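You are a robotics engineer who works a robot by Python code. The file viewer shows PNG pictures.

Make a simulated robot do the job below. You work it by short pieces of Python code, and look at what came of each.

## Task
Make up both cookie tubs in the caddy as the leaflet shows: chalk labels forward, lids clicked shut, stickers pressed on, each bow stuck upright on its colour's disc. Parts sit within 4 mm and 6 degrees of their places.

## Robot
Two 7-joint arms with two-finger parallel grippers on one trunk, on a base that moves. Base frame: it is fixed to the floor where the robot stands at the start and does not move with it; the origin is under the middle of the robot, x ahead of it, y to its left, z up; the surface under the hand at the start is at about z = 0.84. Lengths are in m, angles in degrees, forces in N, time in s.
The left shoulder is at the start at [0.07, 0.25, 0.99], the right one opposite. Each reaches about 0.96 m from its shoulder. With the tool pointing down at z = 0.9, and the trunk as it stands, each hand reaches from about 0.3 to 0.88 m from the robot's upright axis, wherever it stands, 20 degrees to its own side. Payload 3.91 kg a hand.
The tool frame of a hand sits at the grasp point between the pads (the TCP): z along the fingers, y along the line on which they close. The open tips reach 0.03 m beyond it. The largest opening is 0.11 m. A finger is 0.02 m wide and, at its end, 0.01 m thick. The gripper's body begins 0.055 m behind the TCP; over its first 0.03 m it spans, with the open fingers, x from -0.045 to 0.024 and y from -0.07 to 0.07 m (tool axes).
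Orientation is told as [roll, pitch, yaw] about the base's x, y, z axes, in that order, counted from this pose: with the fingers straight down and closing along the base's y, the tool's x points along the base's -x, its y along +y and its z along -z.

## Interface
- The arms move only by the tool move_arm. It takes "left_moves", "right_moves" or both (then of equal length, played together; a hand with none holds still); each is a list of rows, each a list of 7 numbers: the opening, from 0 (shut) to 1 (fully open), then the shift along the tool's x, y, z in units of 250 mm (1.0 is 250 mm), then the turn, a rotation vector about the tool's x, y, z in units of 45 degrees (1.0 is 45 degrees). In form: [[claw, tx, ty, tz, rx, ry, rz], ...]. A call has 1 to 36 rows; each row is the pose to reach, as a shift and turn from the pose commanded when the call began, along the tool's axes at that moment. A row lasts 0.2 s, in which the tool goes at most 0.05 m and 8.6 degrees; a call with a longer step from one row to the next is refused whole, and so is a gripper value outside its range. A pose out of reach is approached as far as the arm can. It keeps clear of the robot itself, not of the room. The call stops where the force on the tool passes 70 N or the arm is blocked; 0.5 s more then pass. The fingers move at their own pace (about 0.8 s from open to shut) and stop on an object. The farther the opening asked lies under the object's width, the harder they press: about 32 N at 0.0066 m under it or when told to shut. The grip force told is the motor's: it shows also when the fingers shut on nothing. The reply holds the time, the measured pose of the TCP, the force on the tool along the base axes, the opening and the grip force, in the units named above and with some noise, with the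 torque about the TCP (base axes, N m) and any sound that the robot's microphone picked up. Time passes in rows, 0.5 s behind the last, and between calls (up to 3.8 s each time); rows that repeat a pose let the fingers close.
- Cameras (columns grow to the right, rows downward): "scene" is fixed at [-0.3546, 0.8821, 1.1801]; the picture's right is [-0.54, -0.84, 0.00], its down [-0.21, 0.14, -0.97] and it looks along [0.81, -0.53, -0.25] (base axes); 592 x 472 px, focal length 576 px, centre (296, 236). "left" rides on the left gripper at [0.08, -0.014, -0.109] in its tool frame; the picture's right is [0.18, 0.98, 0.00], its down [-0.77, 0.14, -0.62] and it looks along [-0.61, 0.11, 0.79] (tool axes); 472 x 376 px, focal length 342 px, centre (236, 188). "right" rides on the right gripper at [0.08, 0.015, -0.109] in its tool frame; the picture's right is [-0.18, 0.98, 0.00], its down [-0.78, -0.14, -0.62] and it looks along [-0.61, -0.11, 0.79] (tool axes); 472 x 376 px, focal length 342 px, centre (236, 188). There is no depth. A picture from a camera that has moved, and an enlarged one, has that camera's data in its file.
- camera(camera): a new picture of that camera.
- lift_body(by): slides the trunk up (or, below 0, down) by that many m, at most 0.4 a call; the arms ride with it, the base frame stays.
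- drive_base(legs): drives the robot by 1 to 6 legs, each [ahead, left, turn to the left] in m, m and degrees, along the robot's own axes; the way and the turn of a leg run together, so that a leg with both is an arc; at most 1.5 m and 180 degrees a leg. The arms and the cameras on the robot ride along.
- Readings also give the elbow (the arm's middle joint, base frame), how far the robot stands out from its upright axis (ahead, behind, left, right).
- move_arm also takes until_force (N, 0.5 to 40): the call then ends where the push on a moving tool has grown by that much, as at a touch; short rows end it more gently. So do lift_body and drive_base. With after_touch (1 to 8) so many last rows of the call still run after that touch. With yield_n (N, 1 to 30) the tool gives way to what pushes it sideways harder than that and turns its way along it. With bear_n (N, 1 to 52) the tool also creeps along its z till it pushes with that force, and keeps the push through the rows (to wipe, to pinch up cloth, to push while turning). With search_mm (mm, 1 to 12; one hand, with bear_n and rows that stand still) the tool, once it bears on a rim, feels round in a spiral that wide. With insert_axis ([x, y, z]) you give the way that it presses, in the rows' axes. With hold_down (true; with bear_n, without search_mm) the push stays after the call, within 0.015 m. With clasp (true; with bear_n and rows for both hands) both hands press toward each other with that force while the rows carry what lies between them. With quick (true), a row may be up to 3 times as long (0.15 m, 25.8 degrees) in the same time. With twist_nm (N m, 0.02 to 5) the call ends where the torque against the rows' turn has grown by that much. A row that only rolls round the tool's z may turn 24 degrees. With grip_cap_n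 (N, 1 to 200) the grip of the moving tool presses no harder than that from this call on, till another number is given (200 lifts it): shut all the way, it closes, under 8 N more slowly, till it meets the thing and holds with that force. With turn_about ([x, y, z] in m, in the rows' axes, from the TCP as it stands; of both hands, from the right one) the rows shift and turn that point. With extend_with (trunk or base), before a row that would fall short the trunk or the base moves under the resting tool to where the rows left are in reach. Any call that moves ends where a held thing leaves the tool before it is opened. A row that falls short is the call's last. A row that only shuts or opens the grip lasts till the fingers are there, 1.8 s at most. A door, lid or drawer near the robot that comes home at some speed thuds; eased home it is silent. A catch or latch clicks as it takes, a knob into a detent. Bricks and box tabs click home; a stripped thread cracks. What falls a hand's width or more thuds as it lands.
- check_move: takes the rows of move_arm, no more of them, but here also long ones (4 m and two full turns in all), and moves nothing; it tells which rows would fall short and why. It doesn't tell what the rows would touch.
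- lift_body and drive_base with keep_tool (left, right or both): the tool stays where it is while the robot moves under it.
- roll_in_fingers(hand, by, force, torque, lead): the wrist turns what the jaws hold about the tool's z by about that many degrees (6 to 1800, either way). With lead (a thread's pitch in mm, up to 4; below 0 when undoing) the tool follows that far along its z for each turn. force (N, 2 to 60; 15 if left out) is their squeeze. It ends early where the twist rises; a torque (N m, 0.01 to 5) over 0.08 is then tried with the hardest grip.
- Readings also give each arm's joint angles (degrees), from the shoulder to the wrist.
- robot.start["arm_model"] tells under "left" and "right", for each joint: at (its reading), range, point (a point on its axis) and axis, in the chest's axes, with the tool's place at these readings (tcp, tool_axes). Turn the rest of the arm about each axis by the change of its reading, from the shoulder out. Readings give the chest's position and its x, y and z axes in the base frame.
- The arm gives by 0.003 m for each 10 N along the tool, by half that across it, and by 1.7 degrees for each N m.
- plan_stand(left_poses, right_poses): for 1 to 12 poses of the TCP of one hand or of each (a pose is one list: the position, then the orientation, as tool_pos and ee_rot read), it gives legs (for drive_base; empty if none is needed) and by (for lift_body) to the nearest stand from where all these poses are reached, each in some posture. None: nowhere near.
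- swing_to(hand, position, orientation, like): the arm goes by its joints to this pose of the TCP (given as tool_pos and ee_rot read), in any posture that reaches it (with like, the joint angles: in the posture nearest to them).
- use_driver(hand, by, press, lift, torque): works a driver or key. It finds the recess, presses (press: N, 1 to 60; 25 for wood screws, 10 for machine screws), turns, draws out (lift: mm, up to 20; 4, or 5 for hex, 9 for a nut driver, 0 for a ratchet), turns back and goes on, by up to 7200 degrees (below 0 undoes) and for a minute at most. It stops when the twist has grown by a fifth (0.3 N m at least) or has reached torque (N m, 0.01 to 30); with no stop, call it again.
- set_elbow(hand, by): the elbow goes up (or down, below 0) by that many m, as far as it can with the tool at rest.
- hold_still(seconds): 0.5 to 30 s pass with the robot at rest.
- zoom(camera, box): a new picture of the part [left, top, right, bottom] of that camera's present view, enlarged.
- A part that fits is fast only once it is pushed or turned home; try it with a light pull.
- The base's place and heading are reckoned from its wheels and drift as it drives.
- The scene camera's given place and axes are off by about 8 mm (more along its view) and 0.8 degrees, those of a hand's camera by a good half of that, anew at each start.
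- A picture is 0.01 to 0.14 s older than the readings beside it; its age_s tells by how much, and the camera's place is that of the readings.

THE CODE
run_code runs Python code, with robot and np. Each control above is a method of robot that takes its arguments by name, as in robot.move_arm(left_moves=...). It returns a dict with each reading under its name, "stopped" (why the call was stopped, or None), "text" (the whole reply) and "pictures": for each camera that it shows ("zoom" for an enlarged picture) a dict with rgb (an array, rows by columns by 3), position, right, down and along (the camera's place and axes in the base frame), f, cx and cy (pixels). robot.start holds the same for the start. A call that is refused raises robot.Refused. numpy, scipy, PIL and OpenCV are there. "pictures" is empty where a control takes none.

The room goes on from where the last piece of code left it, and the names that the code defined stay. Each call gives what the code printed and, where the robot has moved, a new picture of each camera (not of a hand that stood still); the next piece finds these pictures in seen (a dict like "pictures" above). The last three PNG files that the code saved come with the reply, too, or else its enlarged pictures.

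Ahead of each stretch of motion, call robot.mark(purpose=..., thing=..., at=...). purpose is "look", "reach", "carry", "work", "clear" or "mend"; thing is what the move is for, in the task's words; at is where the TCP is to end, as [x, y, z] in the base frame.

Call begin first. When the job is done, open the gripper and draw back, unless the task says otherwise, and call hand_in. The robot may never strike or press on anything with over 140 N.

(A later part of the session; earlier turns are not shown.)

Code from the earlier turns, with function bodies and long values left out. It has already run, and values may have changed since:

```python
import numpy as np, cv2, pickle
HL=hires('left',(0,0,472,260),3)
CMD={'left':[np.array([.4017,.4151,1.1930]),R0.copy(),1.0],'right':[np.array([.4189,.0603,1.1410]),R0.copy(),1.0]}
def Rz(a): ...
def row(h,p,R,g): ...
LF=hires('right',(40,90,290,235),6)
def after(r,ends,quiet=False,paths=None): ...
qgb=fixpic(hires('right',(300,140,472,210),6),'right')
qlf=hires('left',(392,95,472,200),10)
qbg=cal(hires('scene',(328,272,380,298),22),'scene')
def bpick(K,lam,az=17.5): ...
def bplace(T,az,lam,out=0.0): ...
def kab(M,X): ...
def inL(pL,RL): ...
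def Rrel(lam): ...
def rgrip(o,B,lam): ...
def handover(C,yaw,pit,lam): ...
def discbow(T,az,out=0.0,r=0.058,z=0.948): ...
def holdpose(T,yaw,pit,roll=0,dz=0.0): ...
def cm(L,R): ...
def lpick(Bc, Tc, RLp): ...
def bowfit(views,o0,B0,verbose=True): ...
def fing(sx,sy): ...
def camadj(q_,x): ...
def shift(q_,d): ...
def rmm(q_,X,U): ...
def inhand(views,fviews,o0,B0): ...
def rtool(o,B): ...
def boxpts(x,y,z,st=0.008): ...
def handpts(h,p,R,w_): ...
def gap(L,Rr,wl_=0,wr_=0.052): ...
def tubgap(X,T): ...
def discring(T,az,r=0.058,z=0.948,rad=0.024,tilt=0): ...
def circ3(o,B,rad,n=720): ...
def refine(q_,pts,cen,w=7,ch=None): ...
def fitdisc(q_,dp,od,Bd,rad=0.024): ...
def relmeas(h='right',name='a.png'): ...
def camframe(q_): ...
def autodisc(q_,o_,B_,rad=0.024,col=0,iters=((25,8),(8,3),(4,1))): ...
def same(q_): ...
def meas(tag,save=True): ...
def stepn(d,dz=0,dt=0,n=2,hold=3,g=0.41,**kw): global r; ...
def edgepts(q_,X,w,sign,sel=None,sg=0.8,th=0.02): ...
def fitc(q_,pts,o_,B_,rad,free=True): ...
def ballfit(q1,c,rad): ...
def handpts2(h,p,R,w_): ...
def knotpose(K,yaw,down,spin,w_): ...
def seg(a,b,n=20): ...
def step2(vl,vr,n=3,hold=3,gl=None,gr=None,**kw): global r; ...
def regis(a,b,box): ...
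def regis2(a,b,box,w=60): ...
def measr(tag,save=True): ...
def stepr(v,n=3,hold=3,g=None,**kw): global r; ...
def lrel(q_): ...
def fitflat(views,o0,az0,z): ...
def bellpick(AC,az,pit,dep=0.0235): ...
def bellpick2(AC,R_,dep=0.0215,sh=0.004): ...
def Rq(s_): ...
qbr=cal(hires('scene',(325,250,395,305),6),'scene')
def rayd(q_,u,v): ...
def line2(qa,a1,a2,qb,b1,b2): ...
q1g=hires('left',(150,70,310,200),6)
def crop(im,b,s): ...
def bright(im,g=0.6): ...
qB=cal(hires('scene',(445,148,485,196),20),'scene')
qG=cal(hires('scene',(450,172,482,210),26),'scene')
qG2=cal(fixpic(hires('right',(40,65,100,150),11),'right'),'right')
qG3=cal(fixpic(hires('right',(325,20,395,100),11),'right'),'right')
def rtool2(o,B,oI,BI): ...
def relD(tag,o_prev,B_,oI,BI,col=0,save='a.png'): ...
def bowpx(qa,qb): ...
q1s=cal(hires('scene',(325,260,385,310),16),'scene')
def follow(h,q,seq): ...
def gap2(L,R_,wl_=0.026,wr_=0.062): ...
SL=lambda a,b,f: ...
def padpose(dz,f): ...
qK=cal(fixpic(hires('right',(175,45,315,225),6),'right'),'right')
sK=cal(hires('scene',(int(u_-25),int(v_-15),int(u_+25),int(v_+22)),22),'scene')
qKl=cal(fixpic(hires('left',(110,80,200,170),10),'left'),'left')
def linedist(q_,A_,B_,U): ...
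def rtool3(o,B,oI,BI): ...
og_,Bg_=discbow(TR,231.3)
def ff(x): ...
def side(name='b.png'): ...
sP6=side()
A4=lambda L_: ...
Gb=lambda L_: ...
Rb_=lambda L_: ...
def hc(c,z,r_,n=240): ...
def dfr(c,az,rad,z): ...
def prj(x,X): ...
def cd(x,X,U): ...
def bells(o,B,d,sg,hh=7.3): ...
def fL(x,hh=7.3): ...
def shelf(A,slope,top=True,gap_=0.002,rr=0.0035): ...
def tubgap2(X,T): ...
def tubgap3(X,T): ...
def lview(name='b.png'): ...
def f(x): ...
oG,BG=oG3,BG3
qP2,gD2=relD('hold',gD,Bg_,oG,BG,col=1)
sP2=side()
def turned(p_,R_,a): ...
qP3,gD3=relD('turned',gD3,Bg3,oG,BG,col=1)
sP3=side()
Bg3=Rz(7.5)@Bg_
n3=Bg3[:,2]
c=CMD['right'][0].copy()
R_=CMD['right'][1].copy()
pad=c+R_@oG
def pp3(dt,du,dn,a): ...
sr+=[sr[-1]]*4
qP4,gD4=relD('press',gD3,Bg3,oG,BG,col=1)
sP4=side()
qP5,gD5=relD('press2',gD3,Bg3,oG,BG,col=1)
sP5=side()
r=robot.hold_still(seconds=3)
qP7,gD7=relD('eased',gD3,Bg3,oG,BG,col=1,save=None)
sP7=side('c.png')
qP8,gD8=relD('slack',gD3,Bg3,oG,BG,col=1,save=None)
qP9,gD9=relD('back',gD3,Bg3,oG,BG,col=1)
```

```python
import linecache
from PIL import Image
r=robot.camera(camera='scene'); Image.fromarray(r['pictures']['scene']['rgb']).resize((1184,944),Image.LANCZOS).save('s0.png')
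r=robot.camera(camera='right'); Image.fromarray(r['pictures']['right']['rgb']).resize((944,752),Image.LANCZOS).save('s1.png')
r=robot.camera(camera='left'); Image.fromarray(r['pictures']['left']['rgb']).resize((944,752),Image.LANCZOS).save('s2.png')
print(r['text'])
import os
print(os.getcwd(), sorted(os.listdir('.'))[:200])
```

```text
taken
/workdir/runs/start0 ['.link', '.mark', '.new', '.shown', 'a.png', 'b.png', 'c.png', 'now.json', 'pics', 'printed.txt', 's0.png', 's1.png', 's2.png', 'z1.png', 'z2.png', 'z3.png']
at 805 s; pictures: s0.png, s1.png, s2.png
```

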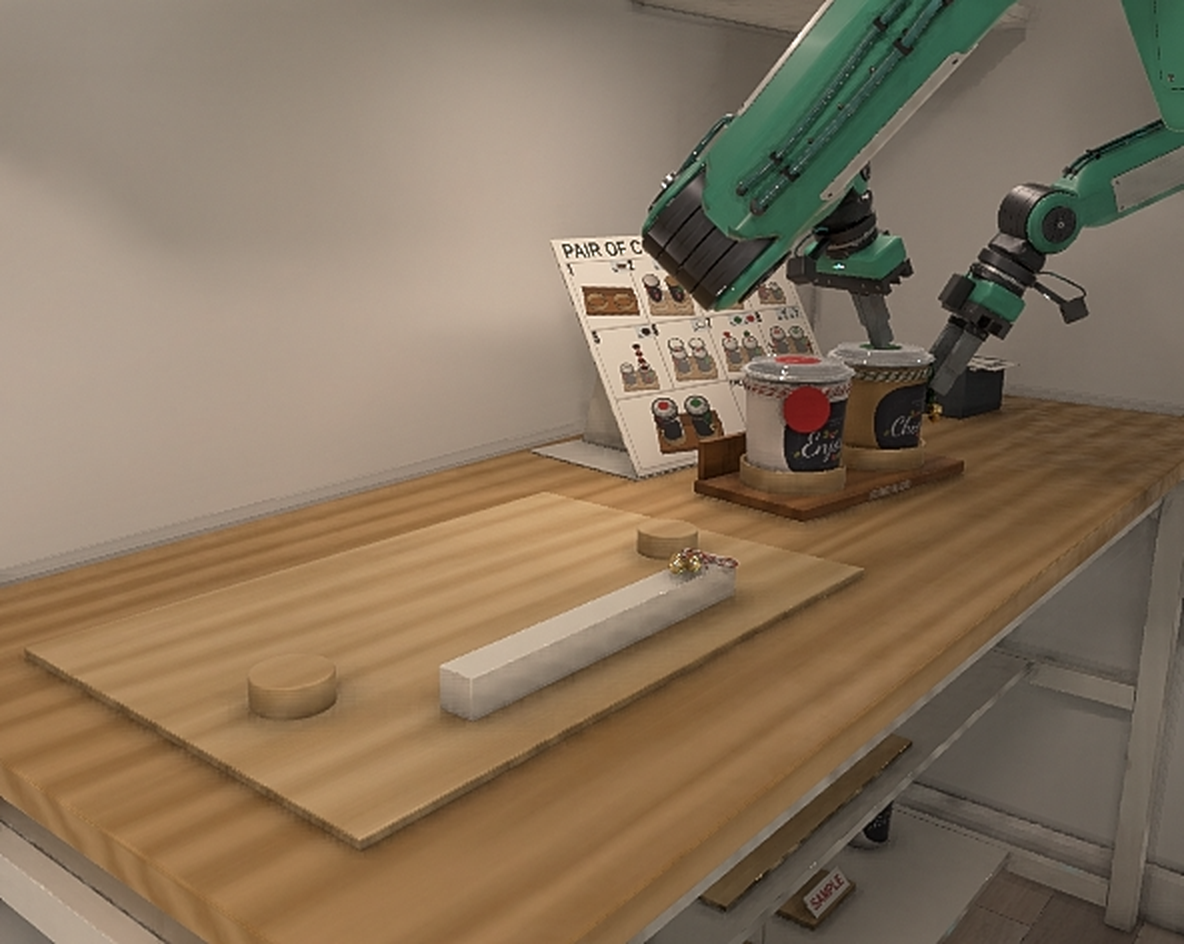

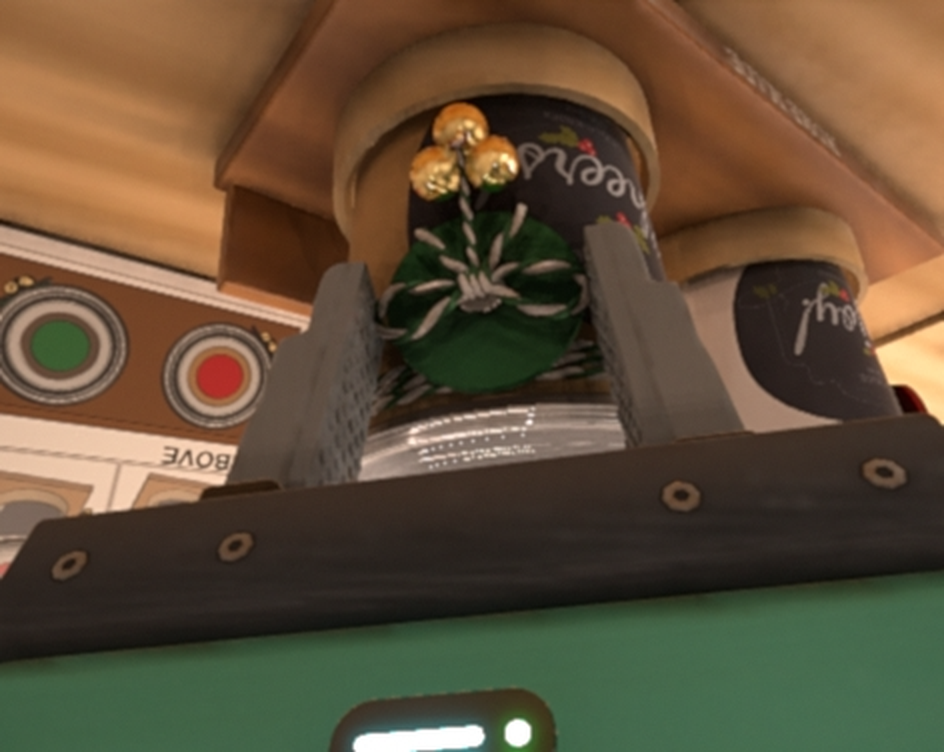

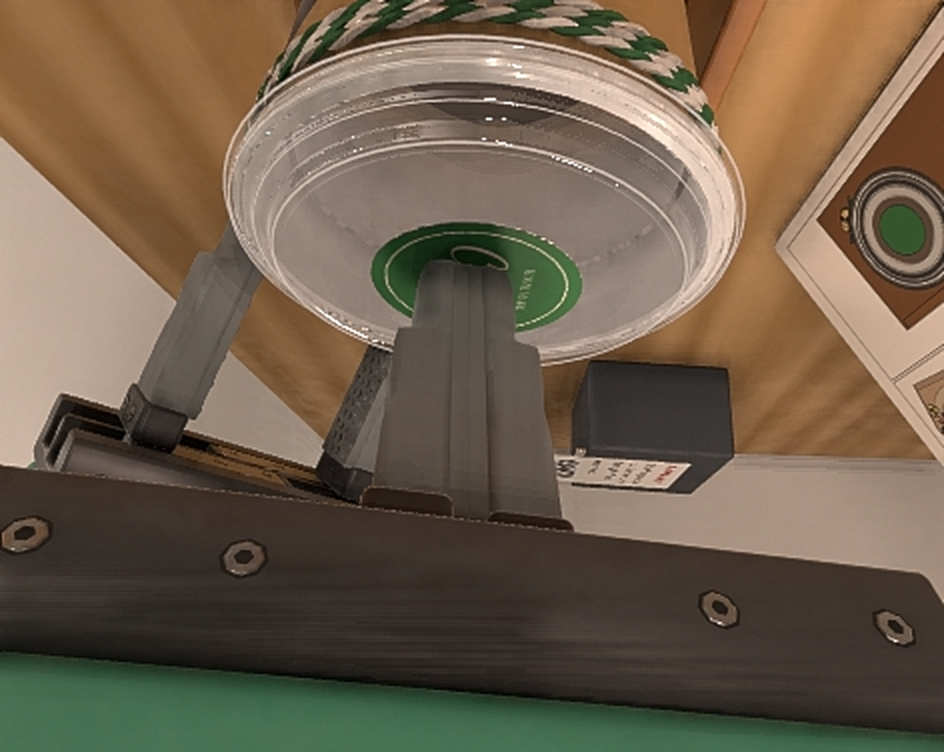

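```python
G=globals()
names=[]
for k,v in list(G.items()):
    if isinstance(v,dict) and 'rgb' in v:
        try: names.append((k,v['rgb'].shape,round(float(v['f'])),np.round(v['position'],2).tolist()))
        except Exception as e: pass
print(len(names))
for n in names: print(n)
```

```text
140
('sc', (472, 592, 3), 576, [-0.35, 0.88, 1.18])
('l0', (376, 472, 3), 342, [0.32, 0.4, 1.3])
('z', (360, 540, 3), 2055, [0.18, 0.29, 1.02])
('zl1', (944, 1184, 3), 7553, [-0.35, 0.88, 1.18])
('zl2', (944, 1184, 3), 7553, [-0.35, 0.88, 1.18])
('fa', (752, 944, 3), 4025, [0.32, 0.4, 1.3])
('fb', (752, 944, 3), 4025, [0.32, 0.4, 1.3])
('HS', (1360, 1920, 3), 2304, [-0.35, 0.88, 1.18])
('HL', (780, 1416, 3), 1028, [0.32, 0.4, 1.3])
('HR', (780, 1416, 3), 1028, [0.34, 0.07, 1.25])
('HF', (450, 600, 3), 2880, [-0.35, 0.88, 1.18])
('HB', (570, 990, 3), 3457, [-0.35, 0.88, 1.18])
('q', (900, 1080, 3), 1028, [0.34, 0.18, 1.03])
('qc', (672, 600, 3), 3457, [-0.35, 0.88, 1.18])
('qs', (765, 1020, 3), 9794, [-0.36, 0.89, 1.18])
('ql', (752, 944, 3), 685, [0.18, 0.29, 1.02])
('q0', (752, 944, 3), 685, [0.3, 0.43, 1.03])
('H1', (560, 920, 3), 2304, [-0.35, 0.88, 1.18])
('H2', (550, 900, 3), 2880, [-0.35, 0.88, 1.18])
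('HL2', (520, 944, 3), 685, [0.32, 0.4, 1.3])
('HR2', (780, 1416, 3), 1028, [0.34, 0.07, 1.25])
('qs0', (472, 592, 3), 576, [-0.35, 0.88, 1.18])
('qq', (1020, 900, 3), 2055, [0.37, 0.16, 1.03])
('LF', (870, 1500, 3), 2055, [0.32, -0.38, 1.08])
('HR3', (640, 1348, 3), 1370, [0.32, -0.38, 1.08])
('HL3', (810, 1416, 3), 1028, [0.34, 0.44, 1.2])
('HL4', (540, 824, 3), 685, [0.45, 0.48, 1.14])
('IH', (840, 816, 3), 1028, [0.31, 0.43, 1.18])
('IS', (675, 550, 3), 2880, [-0.35, 0.88, 1.18])
('A1', (920, 1240, 3), 1370, [0.31, 0.43, 1.03])
('A2', (480, 600, 3), 3457, [-0.35, 0.88, 1.18])
('A3', (875, 600, 3), 1712, [0.32, -0.38, 1.08])
('A1f', (810, 870, 3), 1028, [0.48, -0.08, 1.23])
('LF2', (660, 840, 3), 2055, [0.48, -0.05, 1.24])
('A0', (540, 760, 3), 685, [0.46, 0.01, 1.07])
('B1', (600, 480, 3), 2055, [0.52, -0.07, 1.15])
('Z1', (472, 592, 3), 6798, [-0.35, 0.88, 1.18])
('Z2', (472, 592, 3), 6798, [-0.35, 0.88, 1.18])
('Z3', (376, 472, 3), 2385, [0.32, -0.38, 1.08])
('qlid', (752, 944, 3), 685, [0.3, 0.43, 1.03])
('q3', (600, 1080, 3), 13826, [-0.35, 0.88, 1.18])
('qr', (752, 944, 3), 685, [0.28, -0.04, 1.08])
('qh', (750, 1050, 3), 1712, [0.3, 0.42, 1.03])
('s2', (288, 240, 3), 3457, [-0.36, 0.88, 1.18])
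('q5', (720, 1080, 3), 20740, [-0.35, 0.88, 1.18])
('pic', (376, 472, 3), 342, [0.55, -0.27, 1.15])
('q1', (720, 1080, 3), 13826, [-0.35, 0.88, 1.18])
('q2', (780, 822, 3), 2055, [0.38, 0.16, 1.03])
('qg', (180, 312, 3), 3457, [-0.36, 0.89, 1.18])
('qsr', (570, 1140, 3), 10946, [-0.36, 0.89, 1.18])
('qsg', (572, 1144, 3), 12674, [-0.36, 0.89, 1.18])
('ql2', (800, 800, 3), 3425, [0.32, -0.38, 1.08])
('qsg2', (572, 1144, 3), 12674, [-0.36, 0.88, 1.18])
('qb2', (665, 1190, 3), 4033, [-0.36, 0.88, 1.18])
('qsr2', (570, 1140, 3), 10946, [-0.36, 0.88, 1.18])
('qb3', (665, 1190, 3), 4033, [-0.36, 0.89, 1.18])
('qsn', (360, 960, 3), 6913, [-0.36, 0.89, 1.18])
('qr2', (1020, 900, 3), 2055, [0.39, 0.23, 1.12])
('qs0_', (720, 960, 3), 13826, [-0.36, 0.89, 1.18])
('qh0_', (840, 980, 3), 2398, [0.53, -0.03, 1.13])
('qsr3', (600, 1000, 3), 11522, [-0.36, 0.89, 1.18])
('qgb', (420, 1032, 3), 2055, [0.36, 0.2, 0.92])
('qTL', (940, 1080, 3), 1370, [0.51, 0.12, 1.15])
('qlf', (1050, 800, 3), 3425, [0.51, 0.12, 1.15])
('qbr', (330, 420, 3), 3457, [-0.36, 0.89, 1.18])
('qbg', (572, 1144, 3), 12674, [-0.36, 0.89, 1.18])
('q_', (1008, 624, 3), 13826, [-0.36, 0.89, 1.18])
('qbs', (330, 420, 3), 3457, [-0.36, 0.89, 1.18])
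('qh1', (900, 1100, 3), 1712, [0.26, 0.54, 1.04])
('q1_', (720, 960, 3), 23044, [-0.35, 0.88, 1.18])
('q3_', (960, 800, 3), 5480, [0.26, 0.54, 1.04])
('q6', (1020, 900, 3), 2055, [0.38, 0.16, 1.03])
('s12', (288, 240, 3), 3457, [-0.36, 0.89, 1.18])
('q6b', (1020, 900, 3), 2055, [0.38, 0.16, 1.03])
('s12b', (288, 240, 3), 3457, [-0.36, 0.89, 1.18])
('q6c', (1020, 900, 3), 2055, [0.37, 0.16, 1.03])
('s12c', (288, 240, 3), 3457, [-0.36, 0.89, 1.18])
('q6d', (1020, 900, 3), 2055, [0.37, 0.16, 1.03])
('s12d', (288, 240, 3), 3457, [-0.36, 0.89, 1.18])
('q6e', (1020, 900, 3), 2055, [0.39, 0.15, 1.03])
('s12e', (288, 240, 3), 3457, [-0.36, 0.89, 1.18])
('q6f', (1020, 900, 3), 2055, [0.37, 0.16, 1.03])
('s12f', (288, 240, 3), 3457, [-0.36, 0.89, 1.18])
('ql6', (1000, 880, 3), 1370, [0.45, 0.23, 1.03])
('qal', (1020, 900, 3), 2055, [0.38, 0.16, 1.03])
('qlA', (1020, 960, 3), 2055, [0.46, 0.23, 1.03])
('qlB', (1020, 960, 3), 2055, [0.46, 0.23, 1.03])
('qlC', (1020, 960, 3), 2055, [0.47, 0.22, 1.03])
('qlD', (1040, 960, 3), 1370, [0.48, 0.22, 1.03])
('qlE', (1040, 960, 3), 1370, [0.46, 0.23, 1.03])
('z1', (510, 660, 3), 2055, [0.45, 0.23, 1.03])
('qgs', (180, 312, 3), 3457, [-0.36, 0.89, 1.18])
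('z8', (600, 600, 3), 2055, [0.28, -0.04, 1.08])
('q1g', (780, 960, 3), 2055, [0.19, 0.29, 0.99])
('q1s', (800, 960, 3), 9218, [-0.36, 0.89, 1.18])
('qh_g0', (840, 900, 3), 2055, [0.19, 0.29, 0.98])
('q1s_g0', (800, 960, 3), 9218, [-0.36, 0.89, 1.18])
('qA', (1020, 900, 3), 2055, [0.27, -0.04, 1.08])
('qB', (960, 800, 3), 11522, [-0.36, 0.89, 1.18])
('qG', (988, 832, 3), 14979, [-0.36, 0.89, 1.18])
('qG2', (935, 660, 3), 3768, [0.27, -0.04, 1.08])
('qG3', (880, 770, 3), 3768, [0.27, -0.04, 1.08])
('qP', (1020, 900, 3), 2055, [0.42, -0.28, 1.02])
('sP', (1020, 850, 3), 9794, [-0.36, 0.89, 1.18])
('qP2', (1020, 900, 3), 2055, [0.43, -0.26, 1.03])
('qP3', (1020, 900, 3), 2055, [0.46, -0.28, 1.03])
('qP4', (1020, 900, 3), 2055, [0.45, -0.27, 1.03])
('qP5', (1020, 900, 3), 2055, [0.46, -0.26, 1.03])
('qP6', (1020, 900, 3), 2055, [0.43, -0.26, 1.02])
('qP7', (1020, 900, 3), 2055, [0.45, -0.27, 1.03])
('qK', (1080, 840, 3), 2055, [0.36, 0.25, 1.02])
('sK', (814, 1100, 3), 12674, [-0.36, 0.89, 1.18])
('sK0', (660, 990, 3), 12674, [-0.36, 0.89, 1.18])
('sK1', (660, 990, 3), 12674, [-0.36, 0.89, 1.18])
('sK2', (660, 990, 3), 12674, [-0.36, 0.89, 1.18])
('sK3', (660, 990, 3), 12674, [-0.36, 0.89, 1.18])
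('qKl', (900, 900, 3), 3425, [0.28, 0.56, 1.02])
('sP2', (1008, 624, 3), 13826, [-0.36, 0.89, 1.18])
('sP3', (1008, 624, 3), 13826, [-0.36, 0.89, 1.18])
('sP4', (1008, 624, 3), 13826, [-0.36, 0.89, 1.18])
('sP5', (1008, 624, 3), 13826, [-0.36, 0.89, 1.18])
('sP6', (1008, 624, 3), 13826, [-0.36, 0.89, 1.18])
('sP7', (1008, 624, 3), 13826, [-0.36, 0.89, 1.18])
('qP8', (1020, 900, 3), 2055, [0.45, -0.27, 1.03])
('qP9', (1020, 900, 3), 2055, [0.45, -0.27, 1.03])
('sP9', (1008, 624, 3), 13826, [-0.36, 0.89, 1.18])
('qW', (1000, 1000, 3), 1712, [0.43, -0.26, 1.02])
('sW', (810, 1080, 3), 5185, [-0.36, 0.89, 1.18])
('qLs', (840, 960, 3), 1370, [0.44, -0.09, 1.0])
('qL1', (1000, 800, 3), 1712, [0.45, -0.09, 1.0])
('qL2', (1000, 800, 3), 1712, [0.45, -0.09, 1.0])
('qL3', (1000, 800, 3), 1712, [0.45, -0.09, 1.0])
('qP4w', (990, 900, 3), 3082, [0.44, -0.25, 1.02])
('qLc', (1000, 800, 3), 1712, [0.45, -0.1, 1.0])
('qL4', (1000, 800, 3), 1712, [0.45, -0.09, 1.0])
('qL5', (1000, 800, 3), 1712, [0.45, -0.09, 1.0])
('qL6', (1000, 800, 3), 1712, [0.45, -0.09, 1.0])
('sW2', (810, 1080, 3), 5185, [-0.36, 0.89, 1.18])
('qW2', (960, 800, 3), 1370, [0.46, -0.28, 1.03])
('qLw', (800, 1200, 3), 1370, [0.55, 0.03, 1.07])
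at 805 s; pictures: none, as the robot has not moved
```

```python
Image.fromarray(np.asarray(LF['rgb']).astype(np.uint8)).save('a.png')
Image.fromarray(np.asarray(qlf['rgb']).astype(np.uint8)).save('b.png')
Image.fromarray(np.asarray(HL['rgb']).astype(np.uint8)).save('c.png')
```

```text
at 805 s; pictures: a.png, b.png, c.png
```

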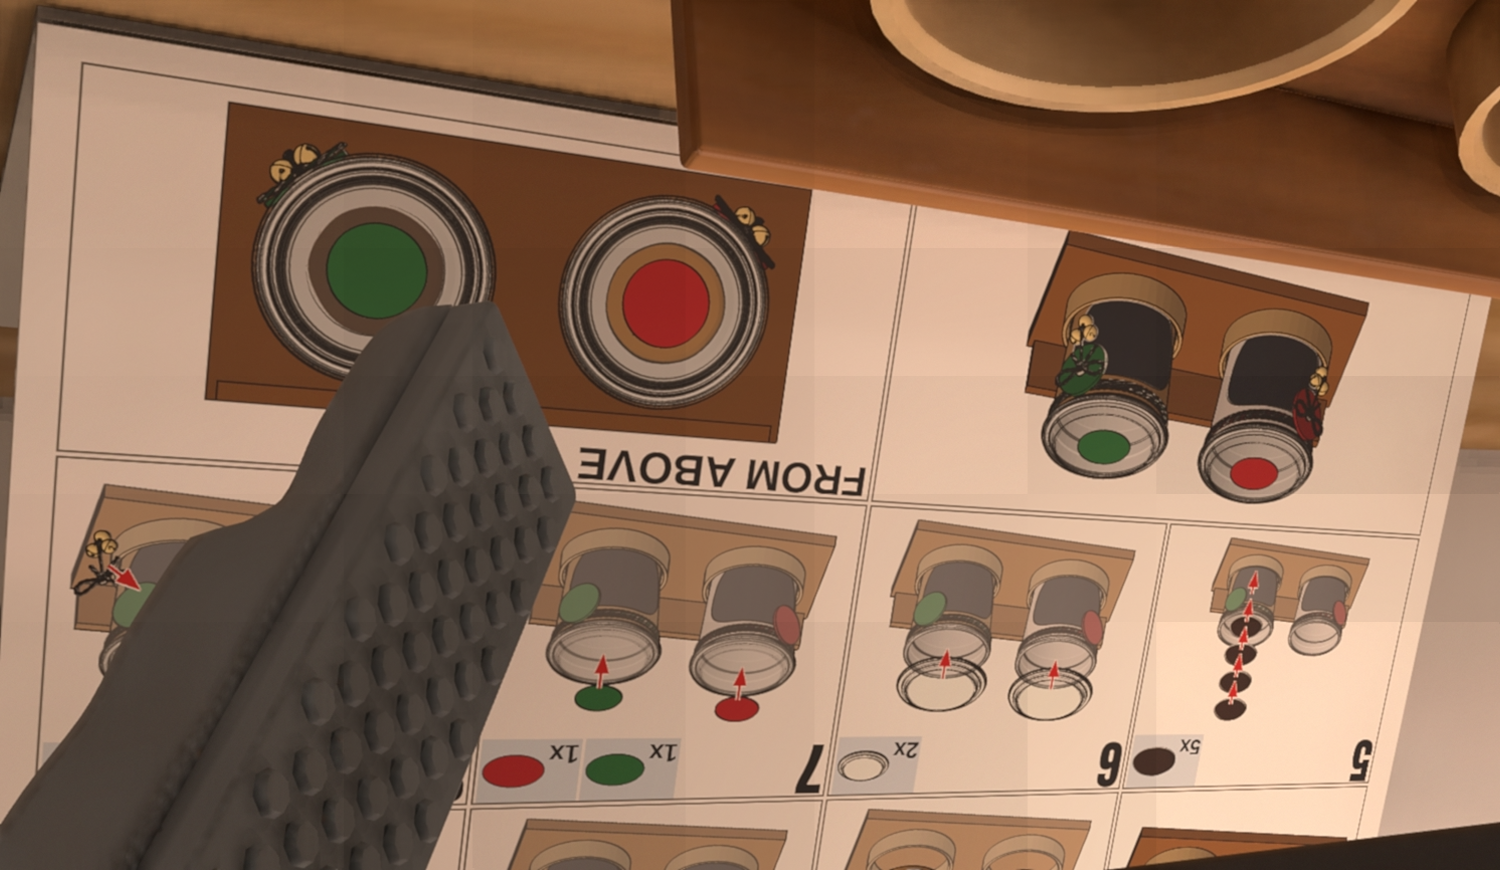

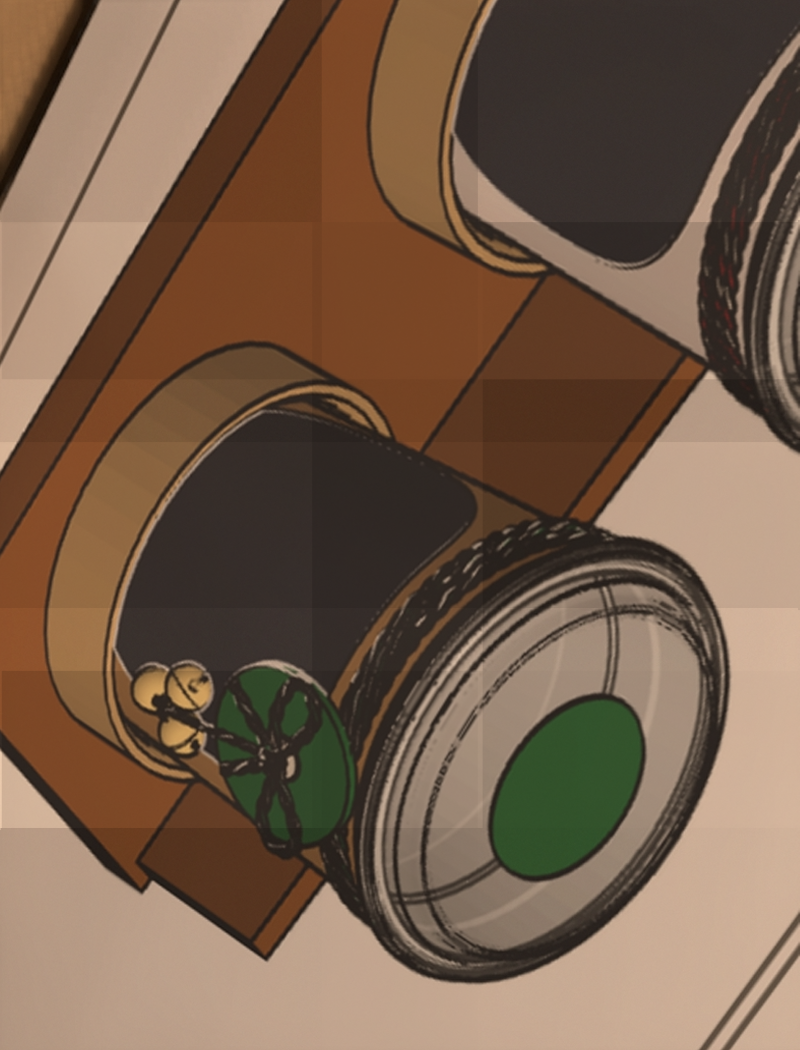

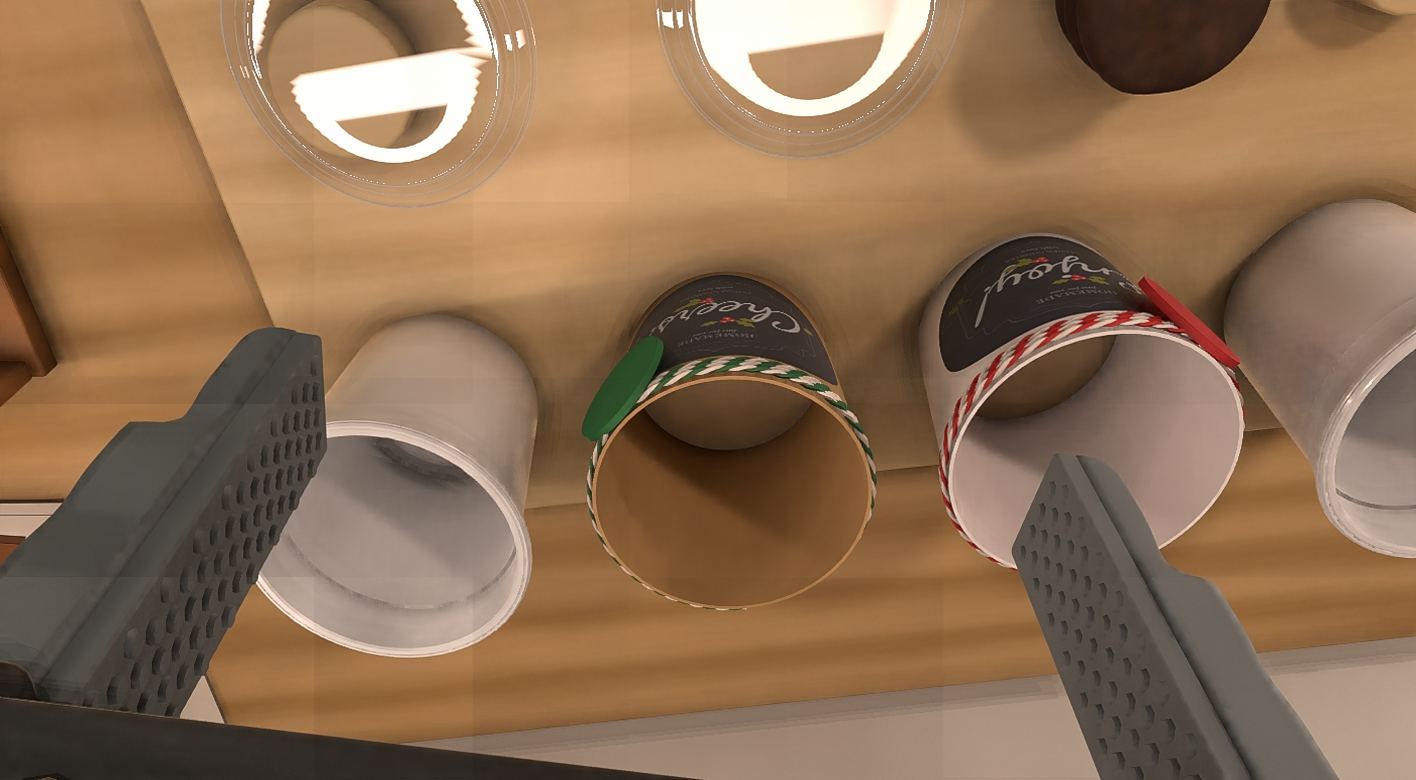

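```python
ks=sorted([k for k in linecache.cache if k.startswith('code')],key=lambda s:int(s[4:]) if s[4:].isdigit() else -1)
def U(q): return Image.fromarray(np.asarray(q['rgb']).astype(np.uint8))
def sheet(qs,name,w=600,cols=3):
    ims=[U(q) for q in qs]; ims=[im.resize((w,int(im.height*w/im.width)),Image.LANCZOS) for im in ims]
    H=max(i.height for i in ims); rows=(len(ims)+cols-1)//cols
    S=Image.new('RGB',(w*cols,H*rows))
    for i,im in enumerate(ims): S.paste(im,((i%cols)*w,(i//cols)*H))
    S.save(name)
sheet([qK,sK,qKl,qG,qG2,qG3],'a.png')
sheet([sP2,sP3,sP4,sP5,sP6,sP7],'b.png',w=300,cols=6)
sheet([qbr,qbg,qgb,q1g,q1s,qB],'c.png')
```

```text
at 805 s; pictures: a.png, b.png, c.png
```

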